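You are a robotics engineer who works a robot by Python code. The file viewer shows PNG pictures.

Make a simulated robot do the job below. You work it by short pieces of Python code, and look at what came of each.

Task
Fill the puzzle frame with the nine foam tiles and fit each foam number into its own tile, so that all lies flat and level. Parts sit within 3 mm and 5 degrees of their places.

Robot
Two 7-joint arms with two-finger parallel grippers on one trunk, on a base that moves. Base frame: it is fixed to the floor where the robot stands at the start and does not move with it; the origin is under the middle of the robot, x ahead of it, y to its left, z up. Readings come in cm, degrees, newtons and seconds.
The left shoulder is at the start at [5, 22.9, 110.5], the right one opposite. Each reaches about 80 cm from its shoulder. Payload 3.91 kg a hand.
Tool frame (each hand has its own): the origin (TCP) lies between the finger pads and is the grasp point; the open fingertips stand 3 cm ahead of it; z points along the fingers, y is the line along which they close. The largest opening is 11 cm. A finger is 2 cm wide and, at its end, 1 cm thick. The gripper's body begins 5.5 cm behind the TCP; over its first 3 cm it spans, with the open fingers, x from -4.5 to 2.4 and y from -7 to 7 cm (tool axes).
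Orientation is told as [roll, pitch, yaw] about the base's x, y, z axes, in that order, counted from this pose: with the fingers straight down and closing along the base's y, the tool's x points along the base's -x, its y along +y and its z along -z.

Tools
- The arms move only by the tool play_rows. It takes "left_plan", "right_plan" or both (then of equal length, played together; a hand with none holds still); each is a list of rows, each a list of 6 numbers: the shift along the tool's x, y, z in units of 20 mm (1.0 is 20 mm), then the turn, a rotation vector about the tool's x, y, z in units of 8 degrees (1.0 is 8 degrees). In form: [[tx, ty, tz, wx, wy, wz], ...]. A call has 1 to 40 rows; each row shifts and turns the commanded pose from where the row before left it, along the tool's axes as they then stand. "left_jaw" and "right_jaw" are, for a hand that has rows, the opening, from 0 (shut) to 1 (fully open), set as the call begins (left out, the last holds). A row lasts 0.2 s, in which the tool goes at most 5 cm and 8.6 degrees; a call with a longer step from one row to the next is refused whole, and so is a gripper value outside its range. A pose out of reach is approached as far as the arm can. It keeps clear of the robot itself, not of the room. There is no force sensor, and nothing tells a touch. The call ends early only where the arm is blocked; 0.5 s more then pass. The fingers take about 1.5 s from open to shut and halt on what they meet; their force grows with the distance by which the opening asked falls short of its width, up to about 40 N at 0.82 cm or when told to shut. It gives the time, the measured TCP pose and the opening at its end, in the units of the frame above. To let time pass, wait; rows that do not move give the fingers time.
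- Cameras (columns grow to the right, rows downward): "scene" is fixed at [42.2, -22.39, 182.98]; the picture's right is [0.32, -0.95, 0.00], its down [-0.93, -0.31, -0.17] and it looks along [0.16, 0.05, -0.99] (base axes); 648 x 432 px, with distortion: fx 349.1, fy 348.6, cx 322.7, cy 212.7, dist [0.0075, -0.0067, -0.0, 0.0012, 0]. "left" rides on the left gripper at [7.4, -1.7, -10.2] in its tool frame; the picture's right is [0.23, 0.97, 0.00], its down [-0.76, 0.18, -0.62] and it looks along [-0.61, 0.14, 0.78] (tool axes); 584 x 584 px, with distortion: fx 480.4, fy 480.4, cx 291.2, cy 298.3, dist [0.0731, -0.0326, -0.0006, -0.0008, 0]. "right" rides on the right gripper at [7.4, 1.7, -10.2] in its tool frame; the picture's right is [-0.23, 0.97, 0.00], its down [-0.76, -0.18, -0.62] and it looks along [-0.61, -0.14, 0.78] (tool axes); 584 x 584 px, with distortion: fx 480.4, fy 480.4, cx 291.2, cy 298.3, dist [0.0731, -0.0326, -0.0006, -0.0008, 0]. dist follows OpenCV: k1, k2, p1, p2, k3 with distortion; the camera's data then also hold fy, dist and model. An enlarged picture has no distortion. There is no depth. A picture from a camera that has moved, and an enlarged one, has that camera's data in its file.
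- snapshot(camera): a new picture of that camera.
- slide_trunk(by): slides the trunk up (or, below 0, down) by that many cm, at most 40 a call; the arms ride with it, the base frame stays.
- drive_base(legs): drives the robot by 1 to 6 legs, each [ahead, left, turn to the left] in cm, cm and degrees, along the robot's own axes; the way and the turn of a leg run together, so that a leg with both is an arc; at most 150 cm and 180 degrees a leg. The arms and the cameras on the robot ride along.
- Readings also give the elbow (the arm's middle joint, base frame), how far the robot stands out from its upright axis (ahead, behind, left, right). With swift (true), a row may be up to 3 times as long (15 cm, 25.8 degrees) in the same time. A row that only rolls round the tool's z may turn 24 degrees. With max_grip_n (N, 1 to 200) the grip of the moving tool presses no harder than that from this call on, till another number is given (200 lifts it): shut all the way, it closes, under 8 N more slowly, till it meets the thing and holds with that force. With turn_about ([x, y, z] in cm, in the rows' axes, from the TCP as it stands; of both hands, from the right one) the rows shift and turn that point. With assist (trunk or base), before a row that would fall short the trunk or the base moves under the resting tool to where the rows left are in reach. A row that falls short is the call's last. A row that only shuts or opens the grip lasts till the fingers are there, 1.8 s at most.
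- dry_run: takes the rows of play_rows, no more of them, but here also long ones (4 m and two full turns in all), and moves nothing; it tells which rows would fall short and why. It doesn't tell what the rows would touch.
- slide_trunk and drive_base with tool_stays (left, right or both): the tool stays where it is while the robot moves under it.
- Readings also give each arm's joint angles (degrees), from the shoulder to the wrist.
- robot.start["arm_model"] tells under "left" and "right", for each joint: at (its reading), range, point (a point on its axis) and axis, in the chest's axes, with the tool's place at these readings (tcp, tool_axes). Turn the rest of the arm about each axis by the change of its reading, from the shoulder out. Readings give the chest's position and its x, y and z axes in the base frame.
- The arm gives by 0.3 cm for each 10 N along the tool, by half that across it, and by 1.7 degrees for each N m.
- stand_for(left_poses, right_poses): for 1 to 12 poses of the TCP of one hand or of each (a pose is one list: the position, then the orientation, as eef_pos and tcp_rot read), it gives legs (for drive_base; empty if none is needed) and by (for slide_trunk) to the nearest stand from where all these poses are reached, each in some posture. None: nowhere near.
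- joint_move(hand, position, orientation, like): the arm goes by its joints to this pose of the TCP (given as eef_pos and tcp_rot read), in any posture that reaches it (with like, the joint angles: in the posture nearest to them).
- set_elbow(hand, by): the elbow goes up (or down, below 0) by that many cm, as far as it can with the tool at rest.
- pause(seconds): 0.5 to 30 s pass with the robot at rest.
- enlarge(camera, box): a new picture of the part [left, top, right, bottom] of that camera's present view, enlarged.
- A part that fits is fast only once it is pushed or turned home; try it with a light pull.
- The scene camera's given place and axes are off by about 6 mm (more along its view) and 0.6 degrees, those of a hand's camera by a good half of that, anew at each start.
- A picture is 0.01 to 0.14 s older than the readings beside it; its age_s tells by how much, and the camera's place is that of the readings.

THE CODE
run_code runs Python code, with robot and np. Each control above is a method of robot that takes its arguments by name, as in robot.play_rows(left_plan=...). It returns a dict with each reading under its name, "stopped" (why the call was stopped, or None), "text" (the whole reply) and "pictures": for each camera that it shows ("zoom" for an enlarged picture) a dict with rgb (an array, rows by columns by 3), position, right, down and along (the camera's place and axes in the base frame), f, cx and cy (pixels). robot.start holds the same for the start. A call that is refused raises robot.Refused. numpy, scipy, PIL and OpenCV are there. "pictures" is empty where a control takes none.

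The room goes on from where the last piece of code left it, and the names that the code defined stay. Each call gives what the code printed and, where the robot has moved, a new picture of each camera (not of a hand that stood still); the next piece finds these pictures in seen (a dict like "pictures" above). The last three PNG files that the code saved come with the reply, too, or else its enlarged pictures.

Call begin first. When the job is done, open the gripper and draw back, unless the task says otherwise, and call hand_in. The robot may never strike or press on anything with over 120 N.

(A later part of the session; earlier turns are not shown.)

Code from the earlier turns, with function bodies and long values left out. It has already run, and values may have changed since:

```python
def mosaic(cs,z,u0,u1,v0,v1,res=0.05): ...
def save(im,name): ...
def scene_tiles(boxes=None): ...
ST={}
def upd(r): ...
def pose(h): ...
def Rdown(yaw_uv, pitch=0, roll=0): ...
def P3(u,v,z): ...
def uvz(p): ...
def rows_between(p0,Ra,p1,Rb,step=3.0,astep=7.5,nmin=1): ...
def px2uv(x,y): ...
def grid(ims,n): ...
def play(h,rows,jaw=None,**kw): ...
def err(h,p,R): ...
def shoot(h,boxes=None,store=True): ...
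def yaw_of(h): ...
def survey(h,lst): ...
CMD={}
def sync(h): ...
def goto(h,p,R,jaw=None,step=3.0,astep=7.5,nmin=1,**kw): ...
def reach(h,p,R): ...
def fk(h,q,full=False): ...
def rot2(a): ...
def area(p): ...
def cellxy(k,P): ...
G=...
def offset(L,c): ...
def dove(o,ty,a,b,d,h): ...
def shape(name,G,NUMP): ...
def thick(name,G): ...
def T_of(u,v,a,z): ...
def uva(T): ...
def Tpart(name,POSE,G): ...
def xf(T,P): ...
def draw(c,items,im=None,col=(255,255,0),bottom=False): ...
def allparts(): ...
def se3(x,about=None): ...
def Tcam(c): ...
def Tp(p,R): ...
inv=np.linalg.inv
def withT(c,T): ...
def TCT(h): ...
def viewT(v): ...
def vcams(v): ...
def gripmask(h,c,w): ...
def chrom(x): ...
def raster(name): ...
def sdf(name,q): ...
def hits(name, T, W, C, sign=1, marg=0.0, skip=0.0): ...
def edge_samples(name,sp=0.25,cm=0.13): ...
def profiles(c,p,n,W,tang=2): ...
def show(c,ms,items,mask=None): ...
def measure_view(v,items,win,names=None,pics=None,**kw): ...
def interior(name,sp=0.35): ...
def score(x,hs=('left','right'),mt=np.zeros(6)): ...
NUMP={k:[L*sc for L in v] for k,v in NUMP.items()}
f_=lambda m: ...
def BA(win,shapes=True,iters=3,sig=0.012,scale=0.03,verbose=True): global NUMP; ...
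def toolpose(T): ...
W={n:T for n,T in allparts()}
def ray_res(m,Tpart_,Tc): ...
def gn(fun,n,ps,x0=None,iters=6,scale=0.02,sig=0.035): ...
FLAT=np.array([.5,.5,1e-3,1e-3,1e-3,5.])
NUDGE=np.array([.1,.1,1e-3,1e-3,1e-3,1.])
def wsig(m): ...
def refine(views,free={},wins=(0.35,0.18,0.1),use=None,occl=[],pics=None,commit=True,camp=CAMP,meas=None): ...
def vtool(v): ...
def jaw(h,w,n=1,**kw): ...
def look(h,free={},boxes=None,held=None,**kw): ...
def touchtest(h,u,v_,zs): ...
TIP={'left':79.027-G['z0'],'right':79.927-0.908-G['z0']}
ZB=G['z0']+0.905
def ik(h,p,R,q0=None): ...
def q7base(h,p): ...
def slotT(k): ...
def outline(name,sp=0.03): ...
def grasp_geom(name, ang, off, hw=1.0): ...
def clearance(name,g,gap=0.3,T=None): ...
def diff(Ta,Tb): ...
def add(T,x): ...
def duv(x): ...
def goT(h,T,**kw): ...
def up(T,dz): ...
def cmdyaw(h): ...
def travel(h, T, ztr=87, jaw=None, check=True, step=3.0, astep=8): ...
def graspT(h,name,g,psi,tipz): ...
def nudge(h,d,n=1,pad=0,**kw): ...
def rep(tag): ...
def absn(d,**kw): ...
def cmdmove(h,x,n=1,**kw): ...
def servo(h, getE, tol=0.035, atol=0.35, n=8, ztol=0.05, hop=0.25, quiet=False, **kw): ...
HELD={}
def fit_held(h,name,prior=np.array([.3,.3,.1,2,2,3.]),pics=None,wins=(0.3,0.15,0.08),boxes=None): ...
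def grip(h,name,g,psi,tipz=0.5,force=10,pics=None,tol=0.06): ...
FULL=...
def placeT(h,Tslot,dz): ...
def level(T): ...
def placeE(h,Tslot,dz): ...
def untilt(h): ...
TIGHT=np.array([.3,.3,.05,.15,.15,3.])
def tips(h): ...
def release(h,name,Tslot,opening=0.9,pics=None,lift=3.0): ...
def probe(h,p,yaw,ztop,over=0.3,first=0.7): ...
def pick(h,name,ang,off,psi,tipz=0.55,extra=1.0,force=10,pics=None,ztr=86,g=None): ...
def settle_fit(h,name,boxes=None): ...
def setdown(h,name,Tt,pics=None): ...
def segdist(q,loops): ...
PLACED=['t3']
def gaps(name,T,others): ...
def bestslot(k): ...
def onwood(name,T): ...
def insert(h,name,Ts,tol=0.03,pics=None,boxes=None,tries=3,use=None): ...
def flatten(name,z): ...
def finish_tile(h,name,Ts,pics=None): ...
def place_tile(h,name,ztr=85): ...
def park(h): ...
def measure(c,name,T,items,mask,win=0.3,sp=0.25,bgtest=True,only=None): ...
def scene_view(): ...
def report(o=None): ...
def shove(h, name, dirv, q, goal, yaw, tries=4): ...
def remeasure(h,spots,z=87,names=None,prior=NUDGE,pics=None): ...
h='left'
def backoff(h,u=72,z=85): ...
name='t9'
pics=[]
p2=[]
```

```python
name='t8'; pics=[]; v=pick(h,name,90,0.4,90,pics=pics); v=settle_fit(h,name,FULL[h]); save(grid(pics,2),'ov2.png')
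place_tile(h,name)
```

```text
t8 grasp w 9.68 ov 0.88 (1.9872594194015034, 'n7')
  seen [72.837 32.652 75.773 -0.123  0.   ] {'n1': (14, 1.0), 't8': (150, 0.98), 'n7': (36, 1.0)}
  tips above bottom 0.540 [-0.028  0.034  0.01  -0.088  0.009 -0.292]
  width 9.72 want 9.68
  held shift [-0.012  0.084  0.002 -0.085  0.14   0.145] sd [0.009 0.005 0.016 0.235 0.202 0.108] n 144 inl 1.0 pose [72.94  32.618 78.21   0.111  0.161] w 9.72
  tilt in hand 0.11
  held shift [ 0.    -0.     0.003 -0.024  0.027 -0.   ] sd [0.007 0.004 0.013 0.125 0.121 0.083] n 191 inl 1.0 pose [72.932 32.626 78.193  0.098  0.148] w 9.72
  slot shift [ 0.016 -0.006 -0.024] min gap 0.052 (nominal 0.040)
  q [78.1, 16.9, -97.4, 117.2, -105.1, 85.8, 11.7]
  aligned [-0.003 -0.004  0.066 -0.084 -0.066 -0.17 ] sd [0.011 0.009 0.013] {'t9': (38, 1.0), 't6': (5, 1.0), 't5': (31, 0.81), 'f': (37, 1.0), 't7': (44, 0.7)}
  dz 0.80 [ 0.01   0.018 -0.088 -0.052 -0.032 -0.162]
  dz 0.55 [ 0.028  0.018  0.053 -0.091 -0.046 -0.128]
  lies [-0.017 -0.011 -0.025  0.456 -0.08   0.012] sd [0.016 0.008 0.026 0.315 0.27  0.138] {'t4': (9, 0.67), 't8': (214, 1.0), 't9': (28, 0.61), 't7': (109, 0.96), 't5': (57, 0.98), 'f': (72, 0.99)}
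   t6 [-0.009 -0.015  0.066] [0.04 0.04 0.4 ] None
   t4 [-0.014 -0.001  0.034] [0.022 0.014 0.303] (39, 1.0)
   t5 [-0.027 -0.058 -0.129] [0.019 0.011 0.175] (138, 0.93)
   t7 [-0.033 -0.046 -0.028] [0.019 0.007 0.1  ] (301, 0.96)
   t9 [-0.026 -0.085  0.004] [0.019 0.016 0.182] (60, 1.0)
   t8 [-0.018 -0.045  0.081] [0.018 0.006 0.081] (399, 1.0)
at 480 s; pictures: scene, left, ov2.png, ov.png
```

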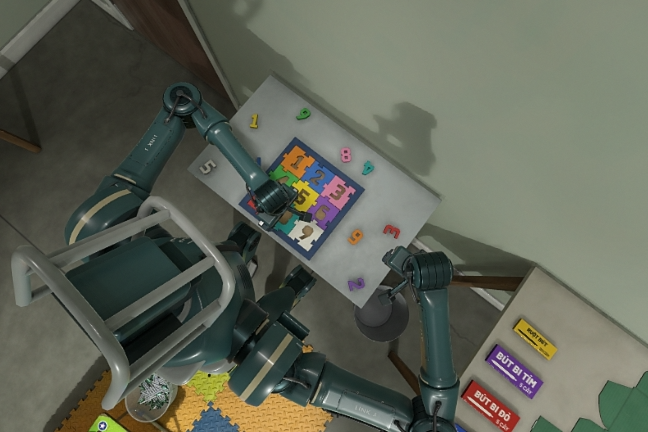

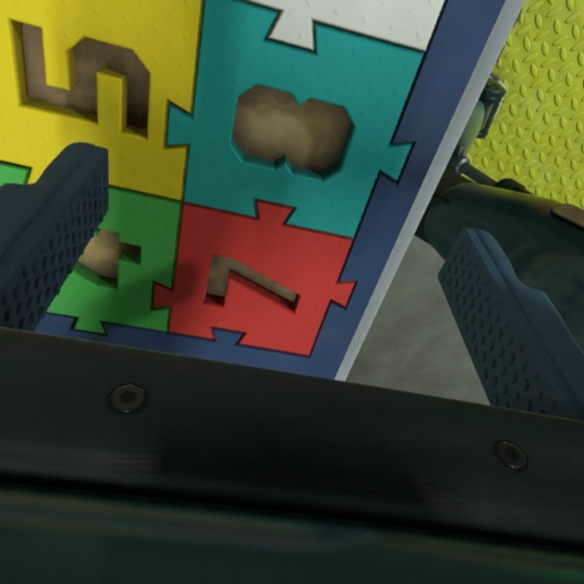

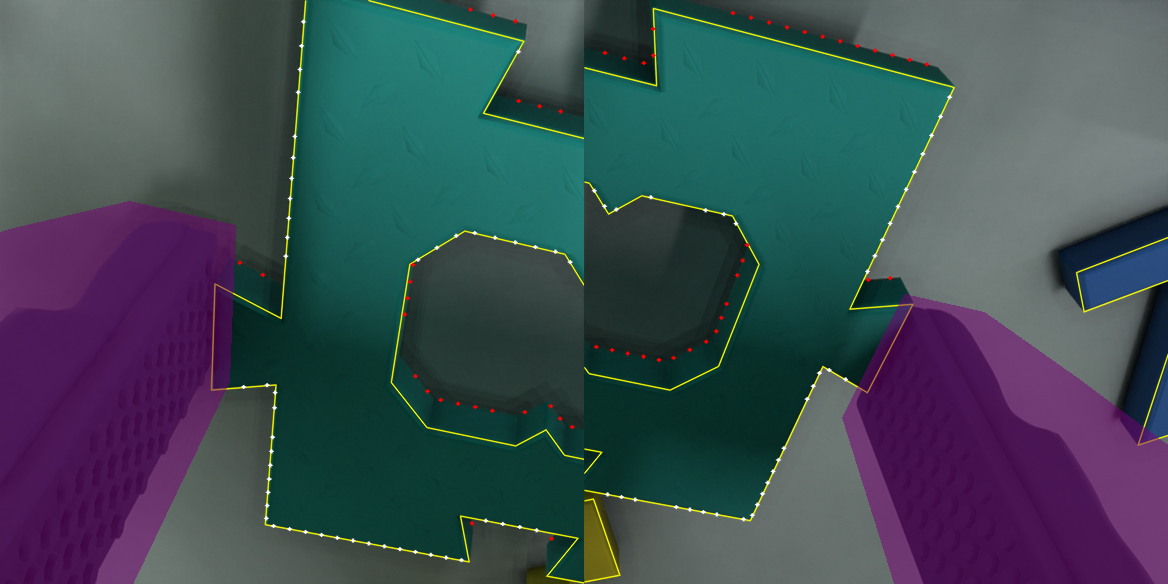

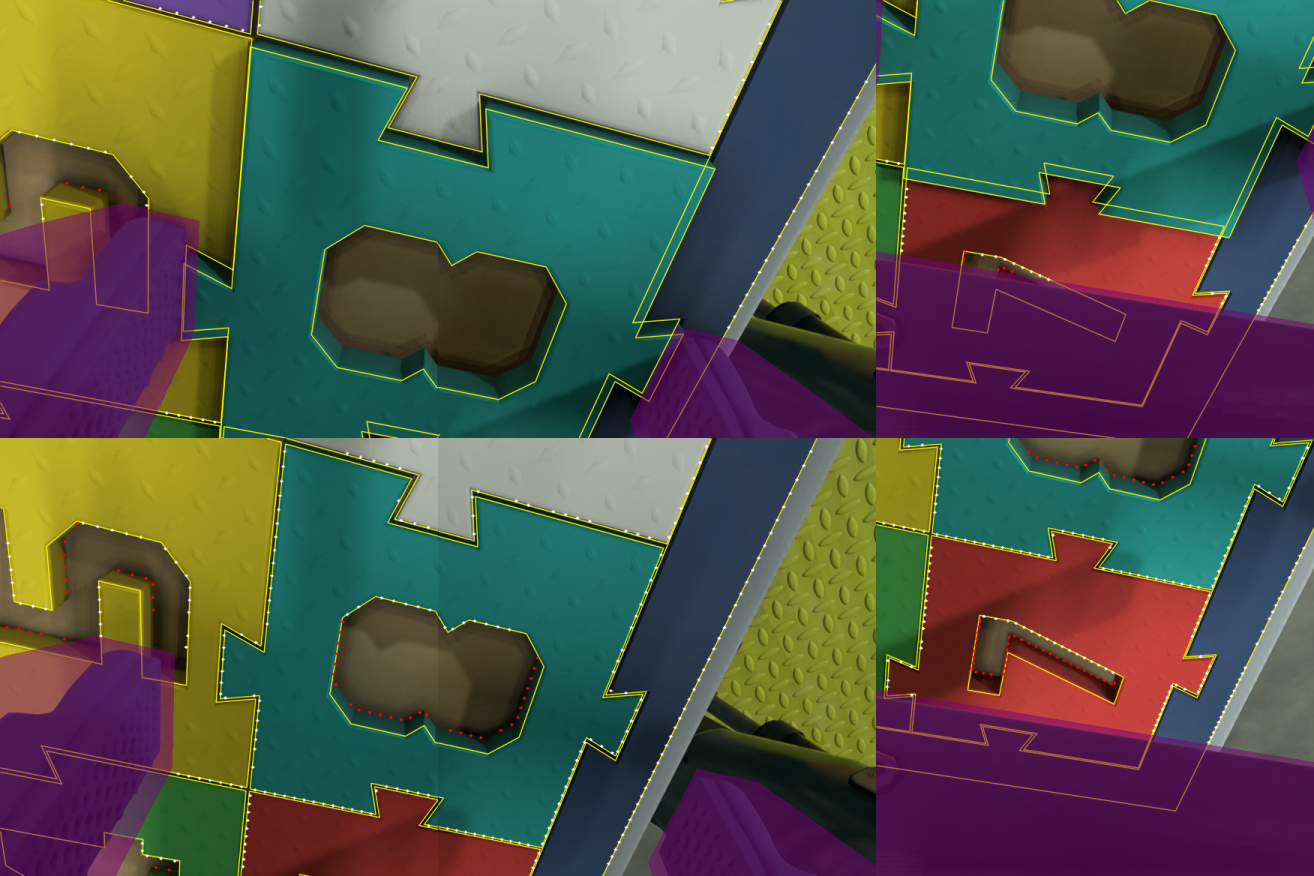

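```python
NB={'left':[[170,110,410,350]],'right':[[174,110,414,350]]}
NOFF={1:-0.14,2:0,3:0.2,4:-0.68,5:0.1,6:0,7:0.3,8:0,9:0.1}
for k in range(1,10):
    g=grasp_geom('n%d'%k,90,NOFF[k]); print(k,round(g['w'],2),round(g['ov'],2),np.round(g['ca'],2),np.round(g['cb'],2),uva(W['n%d'%k]))
def pick_num(h,k,psi,**kw):
    name='n%d'%k; pics=[]; v=pick(h,name,90,NOFF[k],psi,extra=1.4,pics=pics,**kw)
    v=fit_held(h,name,np.array([.1,.1,.1,2,2,2.]),boxes=NB[h]); untilt_ok=settle_fit(h,name,NB[h]); p2=[]; fit_held(h,name,TIGHT,boxes=NB[h],pics=p2,wins=(0.1,))
    save(grid(pics+p2,3),'ov2.png')
h='left'; pick_num(h,1,118)
```

```text
1 4.56 0.9 [-1.13  0.83] [-0.59  0.31] [72.707 41.033 75.773 28.451  0.   ]
2 4.57 1.81 [-0.99  0.98] [-0.91  0.9 ] [ 51.621 -16.334  75.773 -37.712   0.   ]
3 4.56 1.95 [-0.79  1.18] [-0.78  1.18] [ 71.06  -15.285  75.773 102.441   0.   ]
4 4.56 0.96 [-1.18 -0.21] [-1.17  0.  ] [  82.552    2.426   75.773 -165.056    0.   ]
5 4.58 1.97 [-0.9   1.07] [-0.9   1.09] [ 51.663  42.615  75.773 -11.764   0.   ]
6 4.56 1.82 [-0.91  0.91] [-1.    0.91] [ 62.778  -7.527  75.773 172.505   0.   ]
7 4.58 1.09 [-0.11  0.98] [-0.69  1.28] [ 61.721  32.429  75.773 -50.16    0.   ]
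8 4.56 1.82 [-0.92  0.9 ] [-0.92  0.9 ] [81.758 10.71  75.773 43.253  0.   ]
9 4.58 1.08 [-0.28  0.8 ] [-0.88  0.9 ] [ 84.059  30.014  75.773 -14.582   0.   ]
n1 grasp w 4.56 ov 0.90 (9.0, 'f')
  seen [72.817 41.164 75.773 28.507  0.   ] {'n1': (76, 0.91)}
  tips above bottom 0.535 [-0.001 -0.055  0.015  0.173  0.049  0.054]
  width 4.56 want 4.56
no edges
  held shift [-0.039  0.081 -0.037  0.302  0.524  0.087] sd [0.032 0.015 0.057 1.262 1.383 0.709] n 57 inl 1.0 pose [72.892 41.066 78.127 28.156  0.673] w 4.56
no edges
  held shift [-0.008 -0.002 -0.007  0.093  0.329 -0.055] sd [0.03  0.015 0.057 1.222 1.425 0.671] n 54 inl 1.0 pose [72.887 41.072 78.12  28.104  0.995] w 4.56
  tilt in hand 1.12
no edges
  held shift [ 0.005 -0.003 -0.004  0.003  0.004  0.256] sd [0.023 0.013 0.04  0.149 0.15  0.297] n 53 inl 1.0 pose [72.886 41.067 78.116 28.358  0.202] w 4.56
no edges
  held shift [-0.001 -0.    -0.003  0.002  0.004 -0.021] sd [0.023 0.013 0.04  0.149 0.15  0.283] n 53 inl 1.0 pose [72.885 41.068 78.113 28.337  0.199] w 4.56
at 493 s; pictures: scene, left, ov2.png
```

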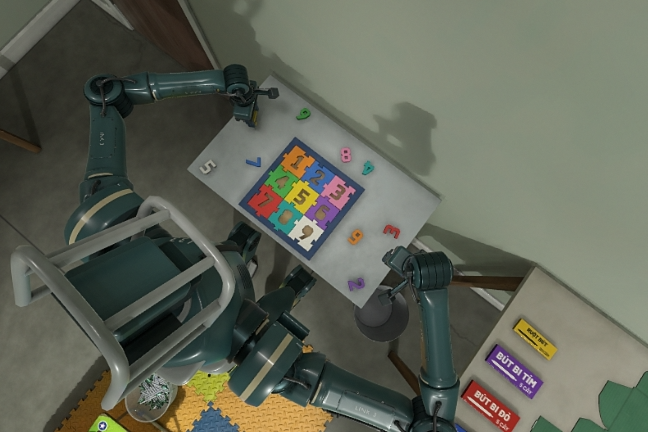

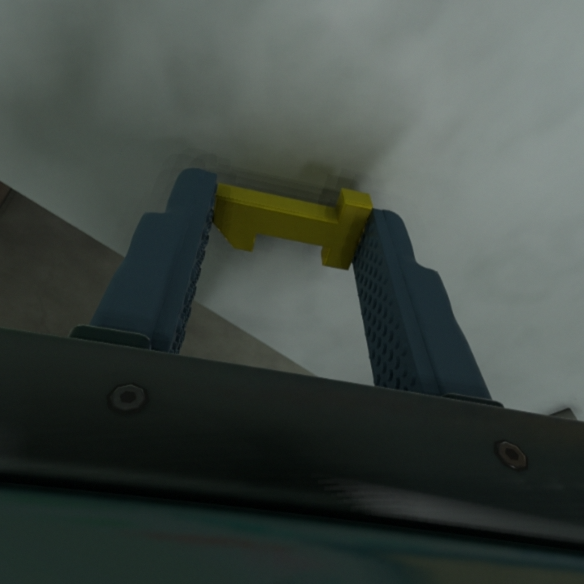

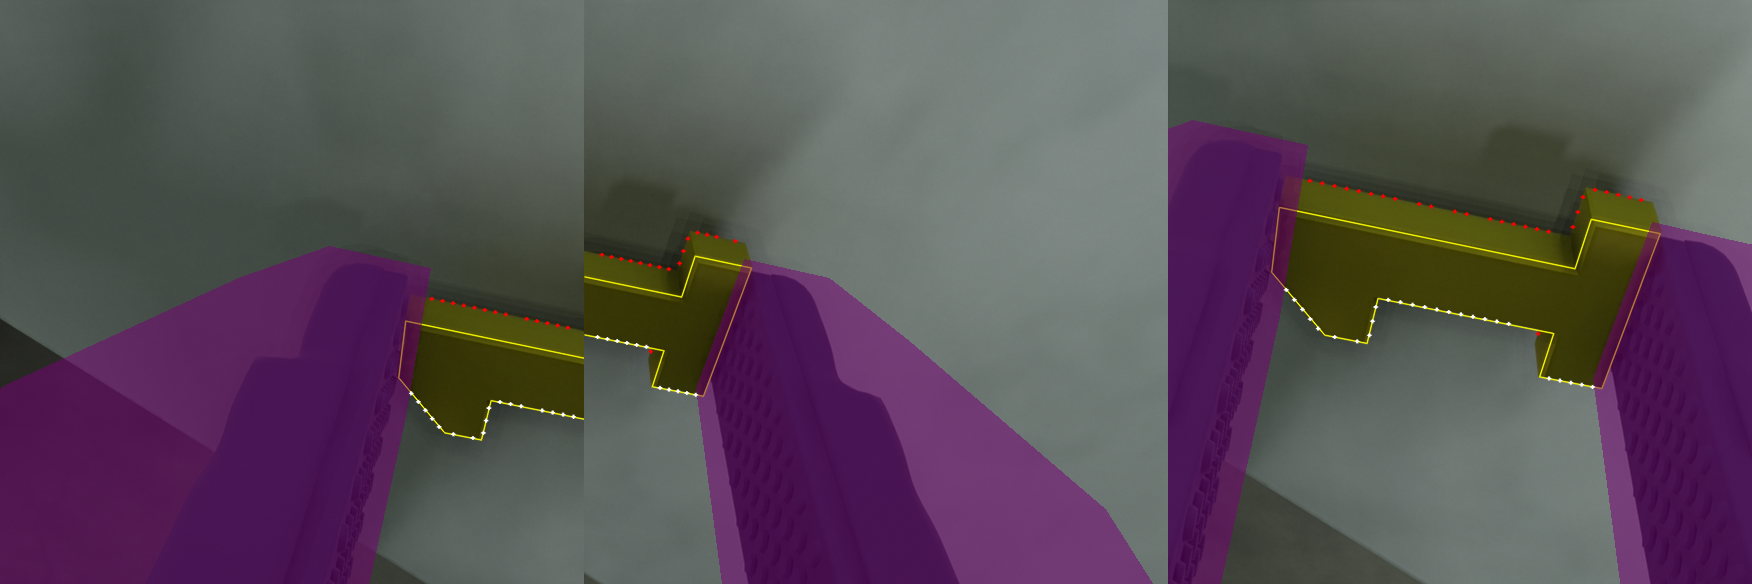

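```python
SMALL=np.array([.03,.03,1e-3,1e-3,1e-3,.25])
def insert_num(h,k,pics=None,tries=4,tol=0.028):
    name='n%d'%k; tn='t%d'%k; Ts=lambda:W[tn].copy()
    travel(h,level(placeT(h,Ts(),3.2)),ztr=85,step=2.5,astep=7); print('  q',ST[h+'_joint angles'])
    fr={n:SMALL for n in PLACED if n[0]=='t' and np.linalg.norm(W[n][:3,3]-W[tn][:3,3])<12}
    v=look(h,fr,held=HELD[h],boxes=FULL[h],wins=(0.35,0.18,0.1,0.08)); print('  tile',duv(diff(W[tn],slotT(k)))[[0,1,5]],v['o']['sd'][tn][[0,1,5]],v['o']['st'])
    T=Ts(); kw=dict(held=HELD[h],boxes=FULL[h],wins=(0.19,0.12,0.08)); tz=tips(h); zin=1.0-tz+0.08
    e=placeE(h,T,1.6)(v); e[3:]=np.where(np.abs(e[3:])>0.35,e[3:],0); cmdmove(h,e)
    v=servo(h,placeE(h,T,1.6),tol=0.08,ztol=0.15,quiet=True,**kw)
    for tr in range(tries):
        v=servo(h,placeE(h,T,1.17),tol=tol,ztol=0.07,n=10,quiet=True,**kw); print('  aligned',duv(placeE(h,T,1.17)(v)),'sd',v['sd'][:3],v['o']['st'])
        if not v['ok']: continue
        ok=True
        for dz in(0.8,zin):
            e=placeE(h,T,dz)(v); cmdmove(h,np.r_[e[:2]*0.5,e[2],0,0,0],n=2)
            pc=[]; v=look(h,pics=pc,**kw); d=duv(placeE(h,T,dz)(v)); print('  dz %.2f'%dz,d)
            if d[2]<-0.13: ok=False; break
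        if pics is not None: pics[:]=pc
        if ok: return v
        print('  blocked'); cmdmove(h,np.array([0,0,0.8,0,0,0.]))
        if tr>=1: break
    raise RuntimeError('not inserted')
def closeup(h,items=None):
    c=shoot(h,NB[h],False)['cs'][0]; return np.clip(c['rgb']*1.3,0,255).astype(np.uint8)
p1=[]
try: v=insert_num(h,1,p1)
finally: save(grid(p1+[closeup(h)],2),'ov.png')
```

```text
q [82.2, 25.9, -92.7, 93.1, -97.5, 84.5, -22.9]
  tile [ 0.02  -0.01  -0.189] [0.011 0.013 0.169] {'t2': (39, 0.97), 't1': (82, 0.91), 'f': (52, 1.0), 't4': (49, 1.0), 't5': (28, 1.0)}
  aligned [ 0.004  0.003  0.02  -0.214  0.074  0.009] sd [0.008 0.009 0.011] {'t2': (40, 0.93), 't1': (75, 0.89), 'f': (44, 1.0), 't4': (32, 1.0), 't5': (23, 0.96)}
  dz 0.80 [-0.03   0.022  0.013 -0.222  0.09  -0.008]
  dz 0.49 [-0.012 -0.015  0.046 -0.196  0.026 -0.066]
at 505 s; pictures: scene, left, ov.png
```

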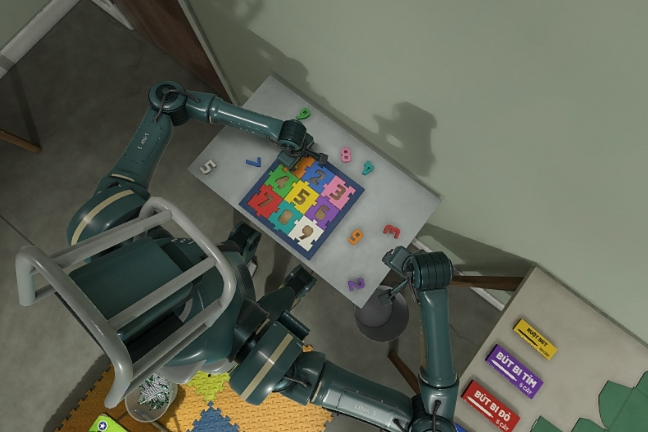

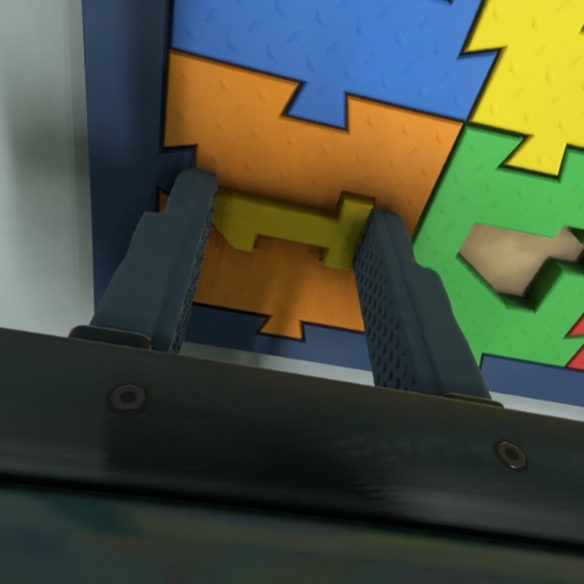

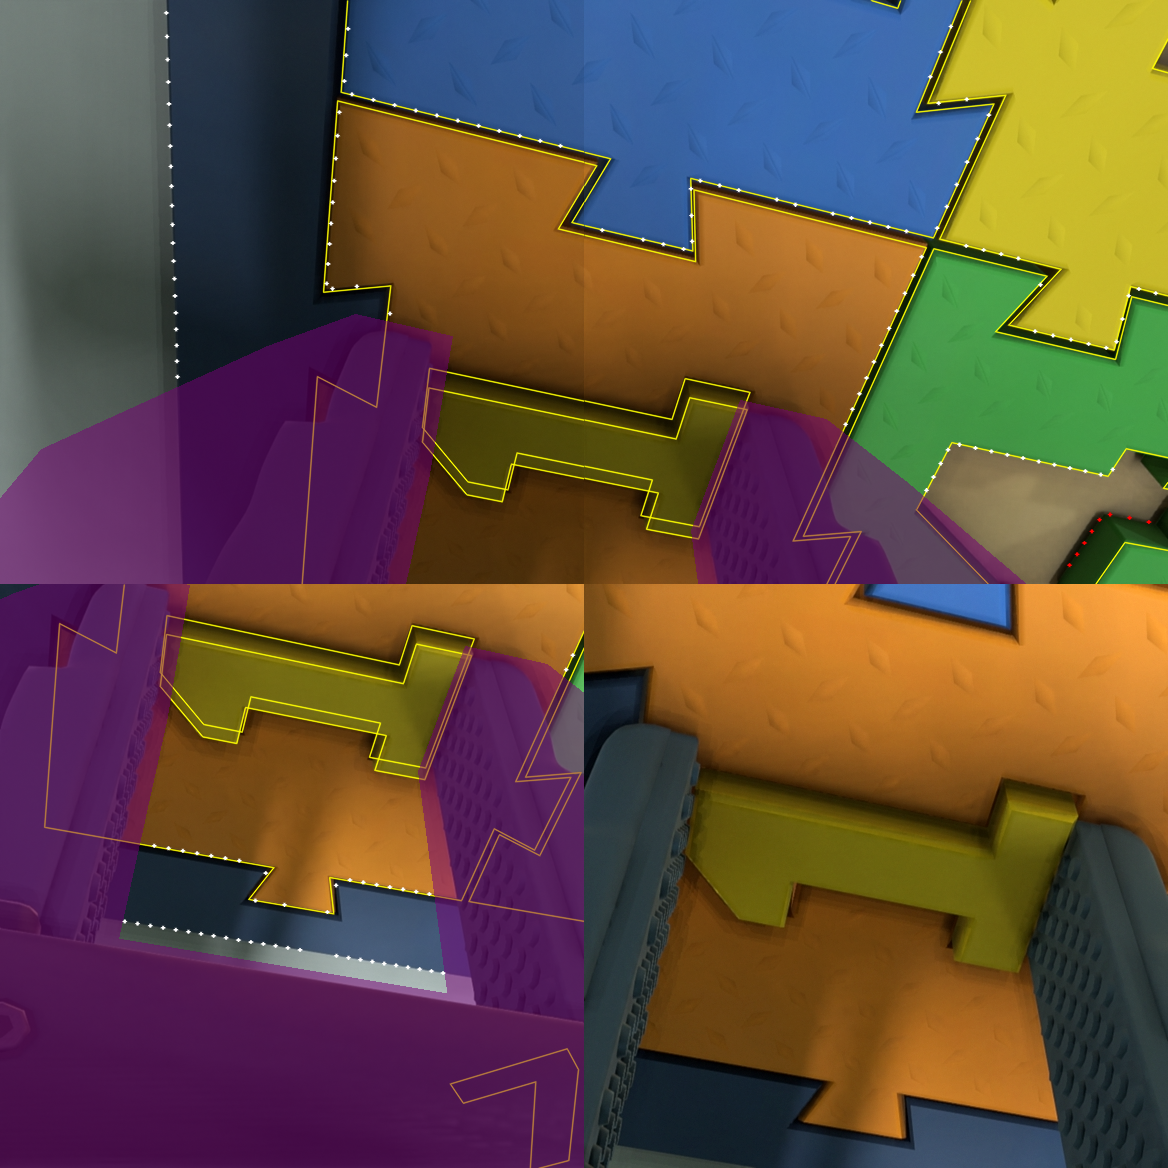

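```python
def finish_num(h,k,press=True):
    name='n%d'%k; tn='t%d'%k
    jaw(h,ST[h+'_width']+1.0,1); upd(robot.pause(seconds=0.5)); HELD[h]=None
    cmdmove(h,np.array([0,0,2.0,0,0,0.]),step=1.0); W[name]=W[tn].copy()
    jaw(h,8,1); pics=[]
    v=look(h,{name:np.array([.05,.05,.3,3,3,1.])},boxes=FULL[h],pics=pics,wins=(0.19,0.12,0.08),commit=False)
    print('  lies',duv(diff(v['o']['P'][name],W[tn])),'sd',v['o']['sd'][name],v['o']['st'].get(name))
    c=shoot(h,[[170,60,410,300]],False)['cs'][0]; PLACED.append(name)
    return np.clip(c['rgb']*1.3,0,255).astype(np.uint8)
im=finish_num(h,1)
jaw(h,0,1,max_grip_n=20); z,v=probe(h,W['t1'][:3,3],90,ZB+1.0,over=0.25); print('top',z-ZB,v['sd'][:3])
save(im,'ov.png')
```

```text
lies [ 0.024  0.027 -0.064  0.196 -0.405 -0.361] sd [0.031 0.016 0.054 1.276 1.676 0.59 ] (87, 0.99)
top 0.9893423550282137 [0.008 0.008 0.012]
at 514 s; pictures: scene, left, ov.png
```

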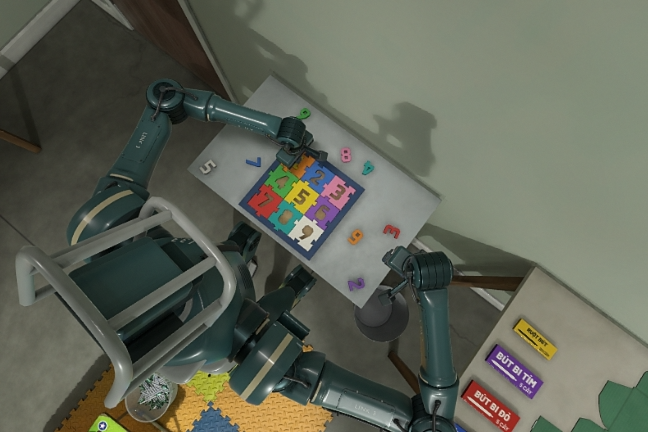

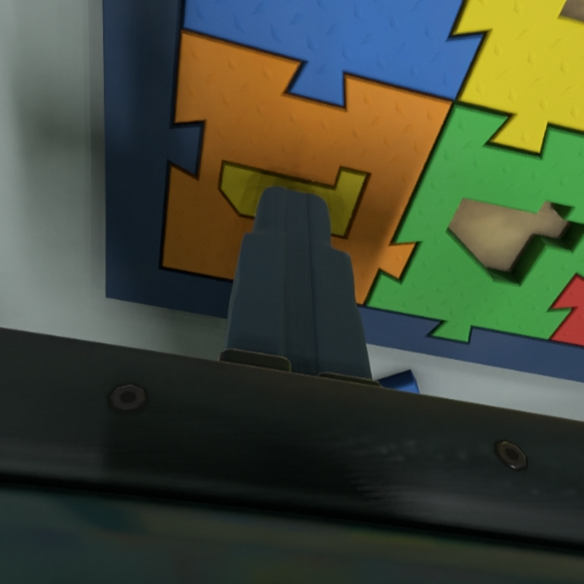

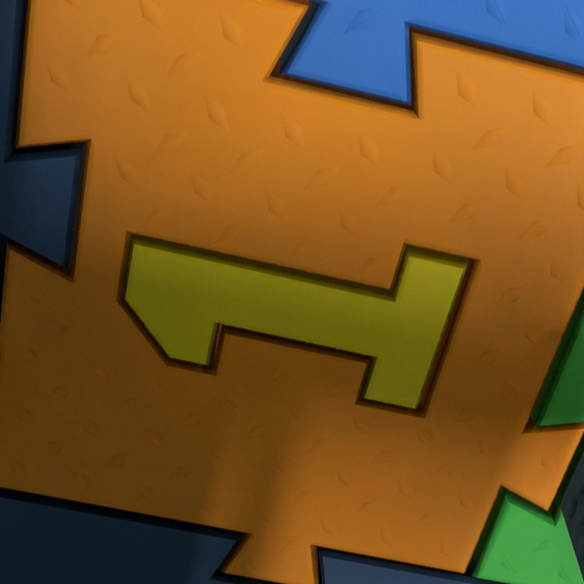

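```python
def pick_num(h,k,psi,**kw):
    name='n%d'%k; pics=[]; v=pick(h,name,90,NOFF[k],psi,extra=1.4,pics=pics,**kw)
    T=HELD[h][1]; tilt=np.degrees(np.arccos(min(1,-T[2,2]))); assert tilt<3,tilt
    untilt(h); p2=[]; fit_held(h,name,np.array([.2,.2,.025,.15,.15,2]),boxes=NB[h],pics=p2,wins=(0.15,0.08)); print('  tips %.3f'%tips(h))
    return p2
def do_num(h,k,psi,**kw):
    ims=pick_num(h,k,psi,**kw)
    try:
        insert_num(h,k); ims.append(closeup(h)); ims.append(finish_num(h,k))
    finally:
        if len(ims)==1: ims.append(closeup(h))
        save(grid(ims,3),'num%d.png'%k)
do_num('left',7,40)
```

```text
n7 grasp w 4.58 ov 1.09 (9.0, 'f')
  seen [ 61.701  32.449  75.773 -50.258   0.   ] {'n7': (90, 0.99), 'f': (23, 0.96)}
  tips above bottom 0.571 [ 0.081  0.03  -0.021 -0.197 -0.044 -0.026]
  width 4.57 want 4.58
  held shift [ 0.023  0.02  -0.054  0.43   0.766 -0.059] sd [0.028 0.02  0.058 1.257 1.025 0.52 ] n 73 inl 1.0 pose [ 61.659  32.417  78.036 -50.14    1.08 ] w 4.57
no edges
  held shift [ 0.002 -0.013 -0.002  0.011  0.019  0.205] sd [0.013 0.01  0.024 0.149 0.149 0.238] n 69 inl 1.0 pose [ 61.649  32.444  78.032 -49.936   0.205] w 4.57
  tips 0.627
  q [78.4, 33.7, -94.3, 128.5, -104.2, 87.7, 5.4]
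  tile [-0.036 -0.056  0.023] [0.011 0.012 0.156] {'t4': (39, 1.0), 't8': (38, 1.0), 't7': (94, 0.99), 'f': (58, 0.98)}
  aligned [ 0.01   0.013  0.02  -0.016  0.032 -0.109] sd [0.009 0.009 0.011] {'t4': (26, 1.0), 't8': (42, 1.0), 't7': (76, 1.0), 't5': (4, 0.0), 'f': (56, 0.95)}
  dz 0.80 [-0.008 -0.014  0.026 -0.025 -0.076 -0.123]
  dz 0.45 [-0.009 -0.01  -0.096  0.041  0.011 -0.111]
  lies [-0.006  0.034 -0.079 -0.361 -1.169  0.052] sd [0.033 0.015 0.058 1.017 1.364 0.439] (103, 1.0)
at 534 s; pictures: scene, left, num7.png
```

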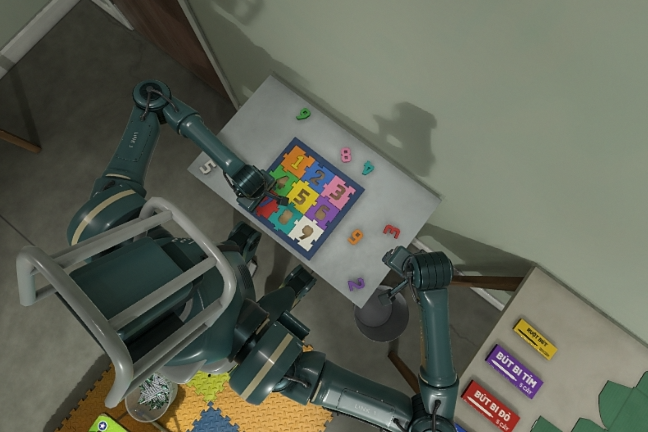

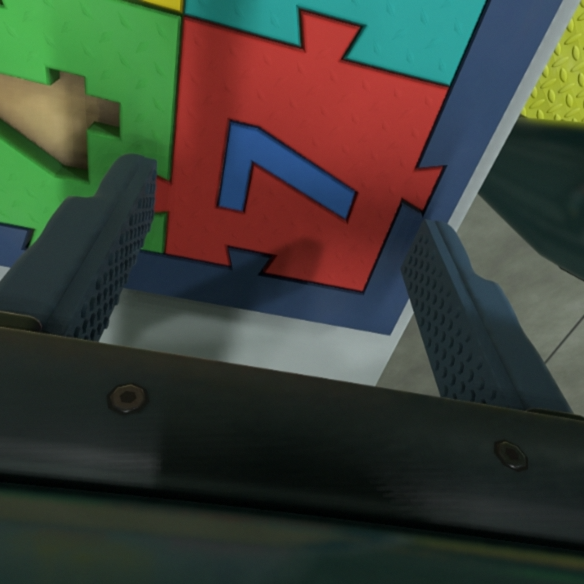

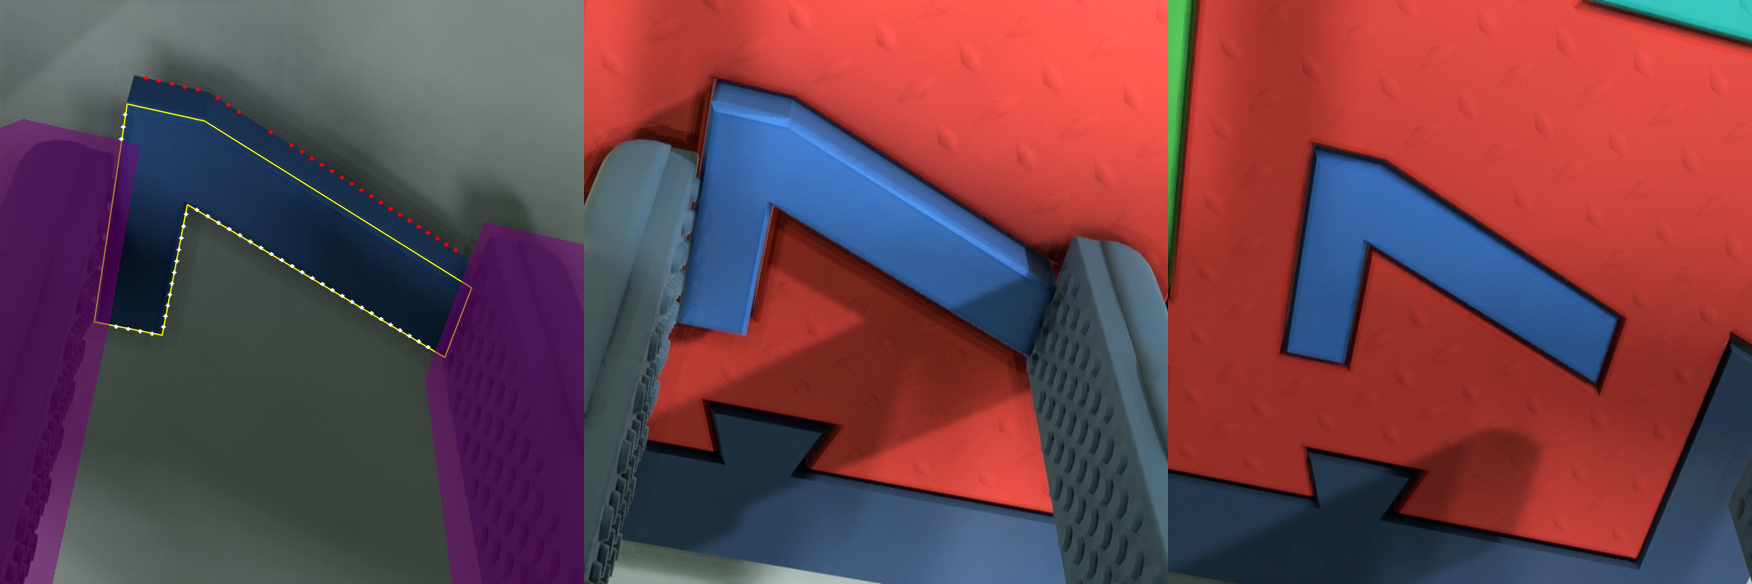

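```python
def pick(h,name,ang,off,psi,tipz=0.55,extra=1.0,force=10,pics=None,ztr=86,g=None,prior=np.array([.3,.3,.02,1.5,1.5,3.])):
    g=g or grasp_geom(name,ang,off); print(name,'grasp w %.2f ov %.2f'%(g['w'],g['ov']),clearance(name,g,extra/2))
    travel(h,up(graspT(h,name,g,psi,tipz),2.0),jaw=min(1,(g['w']+extra)/11),ztr=ztr)
    gt=lambda:graspT(h,name,g,psi,tipz); fr={name:NUDGE}
    v=look(h,{name:FLAT},wins=(0.5,0.3,0.15,0.1),boxes=FULL[h]); print('  seen',uva(W[name]),v['o']['st'])
    e=diff(up(gt(),0.8),v['T']); e[3:]=np.where(np.abs(e[3:])>0.35,e[3:],0); cmdmove(h,e)
    v=servo(h,lambda v:diff(up(gt(),0.8),v['T']),tol=0.12,ztol=0.15,free=fr,quiet=True,boxes=FULL[h])
    cmdmove(h,np.r_[diff(gt(),v['T'])[:3]*[.6,.6,1],0,0,0],n=2)
    v=servo(h,lambda v:diff(gt(),v['T']),tol=0.1,ztol=0.05,free=fr,quiet=True,boxes=FULL[h])
    assert v['ok']
    HELD[h]=(name,inv(v['T'])@W[name]); print('  tips above bottom %.3f sd %.3f'%(v['T'][2,3]-TIP[h]-W[name][2,3],v['sd'][2]),duv(diff(gt(),v['T'])))
    jaw(h,0,1,max_grip_n=force); upd(robot.pause(seconds=0.5)); print('  width',ST[h+'_width'],'want',round(g['w'],2))
    assert abs(ST[h+'_width']-g['w'])<0.25
    cmdmove(h,np.array([0,0,2.5,0,0,0]),step=0.6)
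    return fit_held(h,name,prior,pics=pics,boxes=NB[h])
h='left'; ims=pick_num(h,5,78,ztr=84)
travel(h,level(placeT(h,T_of(55,23,0,ZB),3.2)),ztr=84,step=2.5,astep=7)
import functools
_mv=measure_view
def fit_on_colour(h,name,pics):
    global measure_view
    measure_view=functools.partial(_mv,bgtest=False)
    try:
        v=shoot(h,FULL[h],False); v['held']=HELD[h]; refine([v],{}); Tt=vtool(v); v2=shoot(h,NB[h],False); v2['dx']=v['dx']; v2['cs']=[withT(c,Tcam(v['cs'][0])) for c in v2['cs']]
        T0=Tt@HELD[h][1]; x=np.zeros(6); Tc=viewT(v2)
        for win in(0.15,0.08):
            W[name]=T0@se3(x); pc=[]; MS=measure_view(v2,[(name,W[name])],win,[name],pc)
            for m in MS: m['V']=np.vstack(shape(name,G,NUMP)); m['t']=thick(name,G)
            wt=np.concatenate([m['w'] for m in MS])
            x,r,Cv=gn(lambda x:(np.concatenate([ray_res(m,T0@se3(x),Tc) for m in MS]),wt),6,np.array([.2,.2,.02,.15,.15,2]),x)
        W[name]=T0@se3(x); HELD[h]=(name,inv(Tt)@W[name]); pics+=pc; print('  refit',x,np.sqrt(np.diag(Cv)),len(r),np.mean(np.abs(r)<.03))
    finally: measure_view=_mv
fit_on_colour(h,'n5',ims); save(grid(ims,2),'ov2.png')
```

```text
n5 grasp w 4.58 ov 1.97 (9.0, 'f')
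  seen [ 51.599  42.739  75.773 -11.804   0.   ] {'n5': (175, 0.97)}
  tips above bottom 0.561 sd 0.034 [-0.023 -0.075 -0.011 -0.292  0.109  0.048]
  width 4.56 want 4.58
no edges
  held shift [-0.029  0.06   0.002 -0.226  0.465 -0.271] sd [0.018 0.02  0.02  1.099 1.171 0.745] n 50 inl 0.98 pose [ 51.621  42.675  78.238 -11.915   0.534] w 4.56
no edges
  held shift [ 0.002  0.003  0.003 -0.005  0.004 -0.088] sd [0.021 0.013 0.024 0.149 0.15  0.591] n 45 inl 0.98 pose [ 51.623  42.672  78.241 -12.004   0.348] w 4.56
  tips 0.555
  refit [ 0.013 -0.011  0.008 -0.01   0.003  0.348] [0.01  0.006 0.019 0.144 0.148 0.265] 50 0.98
at 550 s; pictures: scene, left, ov2.png
```

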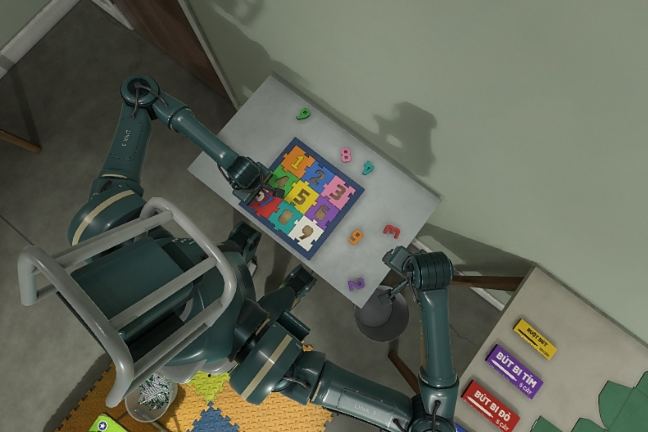

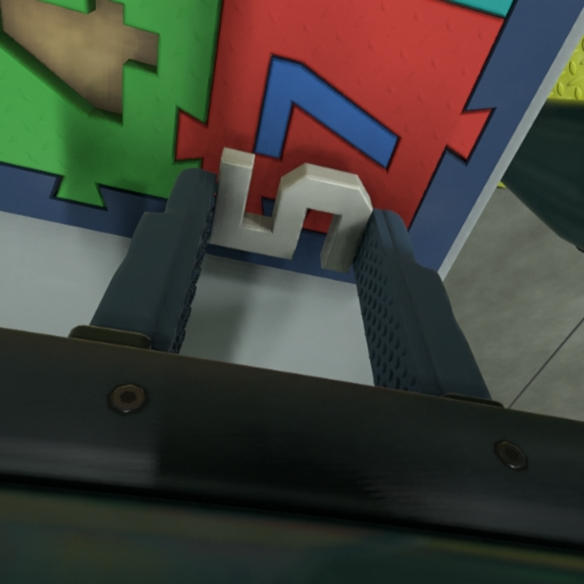

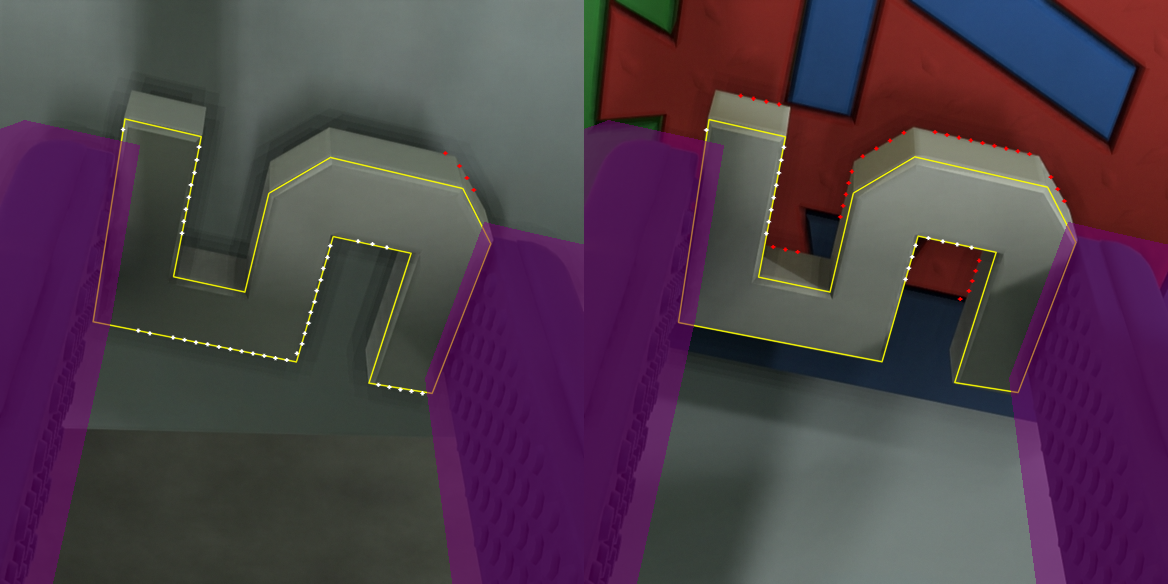

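```python
def put_num(h,k):
    ims=[]
    try:
        insert_num(h,k); ims.append(closeup(h)); ims.append(finish_num(h,k))
    finally:
        if len(ims)==0: ims.append(closeup(h))
        save(grid(ims,2),'num%d.png'%k)
put_num('left',5)
```

```text
q [80.1, 17.1, -93.0, 103.1, -100.7, 86.4, -3.6]
  tile [-0.056 -0.051 -0.019] [0.014 0.015 0.158] {'t4': (61, 0.97), 't2': (57, 0.98), 't6': (34, 1.0), 't5': (110, 0.89), 't3': (11, 1.0), 't8': (41, 1.0), 't9': (23, 0.96)}
  aligned [-0.004  0.027 -0.032  0.058  0.097 -0.078] sd [0.009 0.008 0.011] {'t2': (36, 0.97), 't6': (39, 1.0), 't5': (74, 0.92), 't3': (15, 1.0), 't8': (33, 1.0), 't9': (15, 1.0), 't4': (28, 1.0)}
  dz 0.80 [-0.003 -0.025  0.066  0.011  0.078 -0.03 ]
  dz 0.53 [-0.011 -0.028  0.013  0.063  0.074 -0.074]
  lies [ 0.001  0.049 -0.088  0.997  0.511 -0.112] sd [0.03  0.015 0.052 0.857 1.325 0.426] (120, 1.0)
at 563 s; pictures: scene, left, num5.png
```

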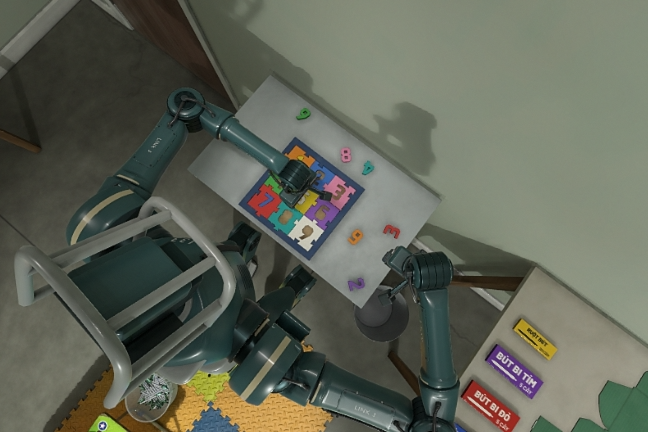

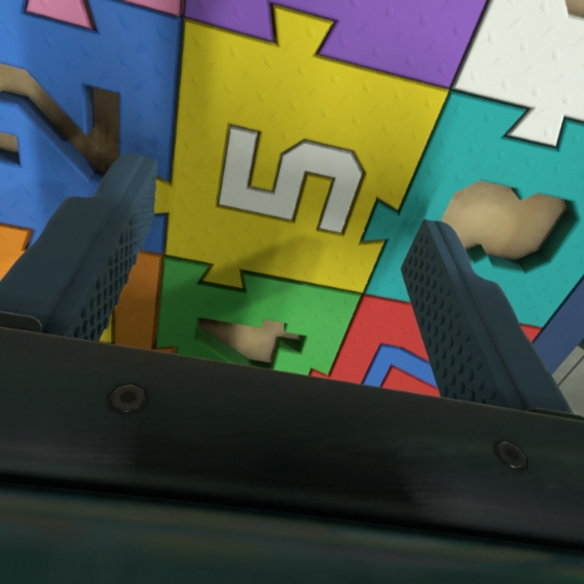

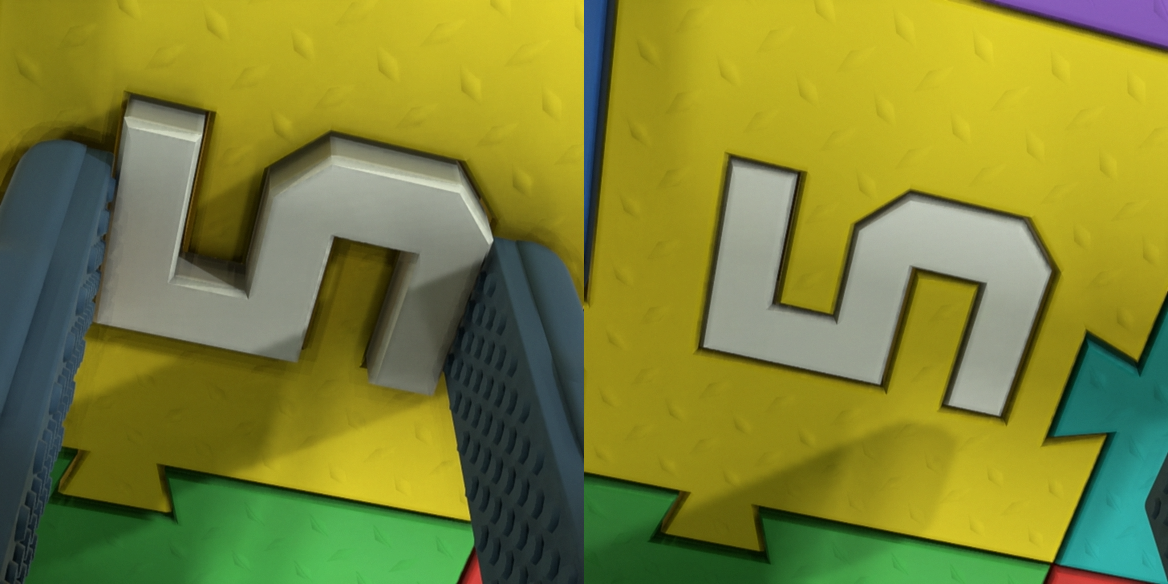

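```python
def tiltT(h,name,g,psi,tipz=0.55,pitch=-20):
    T=W[name]; y=uva(T)[3]+g['ang']; y+=180*np.round((psi-y)/180); R=Rdown(y,pitch)
    p=xf(T,np.r_[g['c'],0][None])[0]; p[2]=T[2,3]+tipz; f=-Rdown(y)[:,0]
    return Tp(p+0.1*f-R[:,2]*TIP[h],R)
BODY=np.array([(x,y,z) for x in(-4.5,2.4) for y in(-7,7) for z in(-5.5,-8.5)]+[(x,y,z) for x in(-5.5,5.5) for y in(-7,7) for z in(-11,-22)]+[(x,y,3.2) for x in(-1,1) for y in(-4,4)])
TG={9:('left',0,0.85,-15),8:('right',90,0,-47),4:('right',0,-0.85,15)}
for k,(hh,ang,off,psi) in TG.items():
    g=grasp_geom('n%d'%k,ang,off); T=tiltT(hh,'n%d'%k,g,psi)
    print(k,round(g['w'],2),round(g['ov'],2),clearance('n%d'%k,g,.7),'max u',max(uvz(p)[0] for p in xf(T,BODY)),toolpose(T),ik(hh,T[:3,3],T[:3,:3]).round())
```

```text
9 2.98 1.62 (9.0, 'f') max u 87.93467254543943 [ 83.9    30.053  79.381 -14.582  18.965  -4.934] [  86.   31. -108.   76. -101.   53. -143.]
8 4.56 1.82 (4.12, 'n4') max u 87.77222182186047 [ 81.065  11.446  79.373 -46.747  13.428 -14.273] [  86.   -3. -112.   55. -100.   76.  -70.]
4 3.27 0.87 (2.523568901377571, 'n8') max u 86.45864544514369 [82.385  2.428 79.373 14.944 18.934  5.053] [  86.   24. -108.   77. -105.   55. -134.]
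at 563 s; pictures: none, as the robot has not moved
```

```python
def fetch(h,k,dest):
    name='n%d'%k; _,ang,off,psi=TG[k]; g=grasp_geom(name,ang,off); gt=lambda:tiltT(h,name,g,psi)
    T=up(gt(),4); q=uvz(T[:3,3]); Ta=T.copy(); Ta[:3,3]=P3(73,q[1],86)
    travel(h,level(Ta),ztr=86,jaw=(g['w']+1.6)/11); goT(h,Ta); 
    ok,t=reach(h,gt()[:3,3],gt()[:3,:3]); assert ok,t
    goT(h,T,step=1.5)
    v=look(h,{name:FLAT},wins=(0.5,0.3,0.15,0.1),boxes=FULL[h]); print('  seen',uva(W[name]),v['o']['st'],duv(diff(up(gt(),4),v['T'])))
    e=diff(up(gt(),1.2),v['T']); e[3:]=np.where(np.abs(e[3:])>0.5,e[3:],0); cmdmove(h,e)
    v=look(h,{name:NUDGE},boxes=FULL[h]); e=diff(gt(),v['T']); print('  to go',duv(e)); cmdmove(h,np.r_[e[:3],0,0,0],step=0.5)
    v=look(h,{name:NUDGE},boxes=FULL[h]); e=diff(gt(),v['T']); print('  at grasp',duv(e)); assert np.abs(e[:3]).max()<0.25
    HELD[h]=(name,inv(v['T'])@W[name]); zc=CMD[h][0][2]
    jaw(h,0,1,max_grip_n=10); upd(robot.pause(seconds=0.5)); print('  width',ST[h+'_width'],g['w']); assert abs(ST[h+'_width']-g['w'])<0.25
    cmdmove(h,np.array([0,0,3.5,0,0,0]),step=0.7); pics=[]; fit_held(h,name,np.array([.3,.3,.03,2,2,3]),pics=pics,boxes=NB[h])
    p,R=CMD[h]; d=P3(*dest,0)-P3(*uva(W[name])[:2],0)
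    ok,t=reach(h,p+d,R); assert ok,t
    goto(h,p+d,R,step=2.5); goto(h,np.r_[(p+d)[:2],zc+1],R,step=1); goto(h,np.r_[(p+d)[:2],zc+0.05],R,step=0.4)
    a=uva(vtool(shoot(h,NB[h],False))@HELD[h][1]); print('  down at',a)
    jaw(h,ST[h+'_width']+1.4,1); upd(robot.pause(seconds=0.5)); HELD[h]=None; W[name]=T_of(a[0],a[1],a[3],G['z0'])
    cmdmove(h,np.array([0,0,3,0,0,0.])); v=look(h,{name:FLAT},wins=(0.5,0.3,0.15,0.1),boxes=FULL[h],pics=pics); print('  lies',uva(W[name]),v['o']['st'])
    T=level(up(Tp(*CMD[h]),3)); goto(h,T[:3,3],T[:3,:3]); save(grid([pics[0],pics[1],pics[2]],3),'ov2.png')
fetch('left',9,(70,37))
```

```text
seen [ 84.152  29.931  75.773 -14.461   0.   ] {'n9': (80, 0.9)} [ 0.266 -0.279  0.097  0.127 -0.138  0.122]
  to go [-0.02   0.006 -1.289  0.18  -0.079  0.102]
  at grasp [-0.096  0.038  0.037  0.15  -0.026  0.175]
  width 2.97 2.9789166180877995
no edges
  held shift [ 0.078  0.05  -0.004  0.259  0.314  0.367] sd [0.014 0.029 0.028 0.428 0.954 0.532] n 47 inl 1.0 pose [ 84.095  29.94   79.265 -13.883   0.333] w 2.97
  down at [ 70.141  36.896  75.875 -14.032   0.332]
  lies [ 70.05   36.883  75.773 -14.255   0.   ] {'n9': (85, 0.92)}
at 584 s; pictures: scene, left, ov2.png
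```

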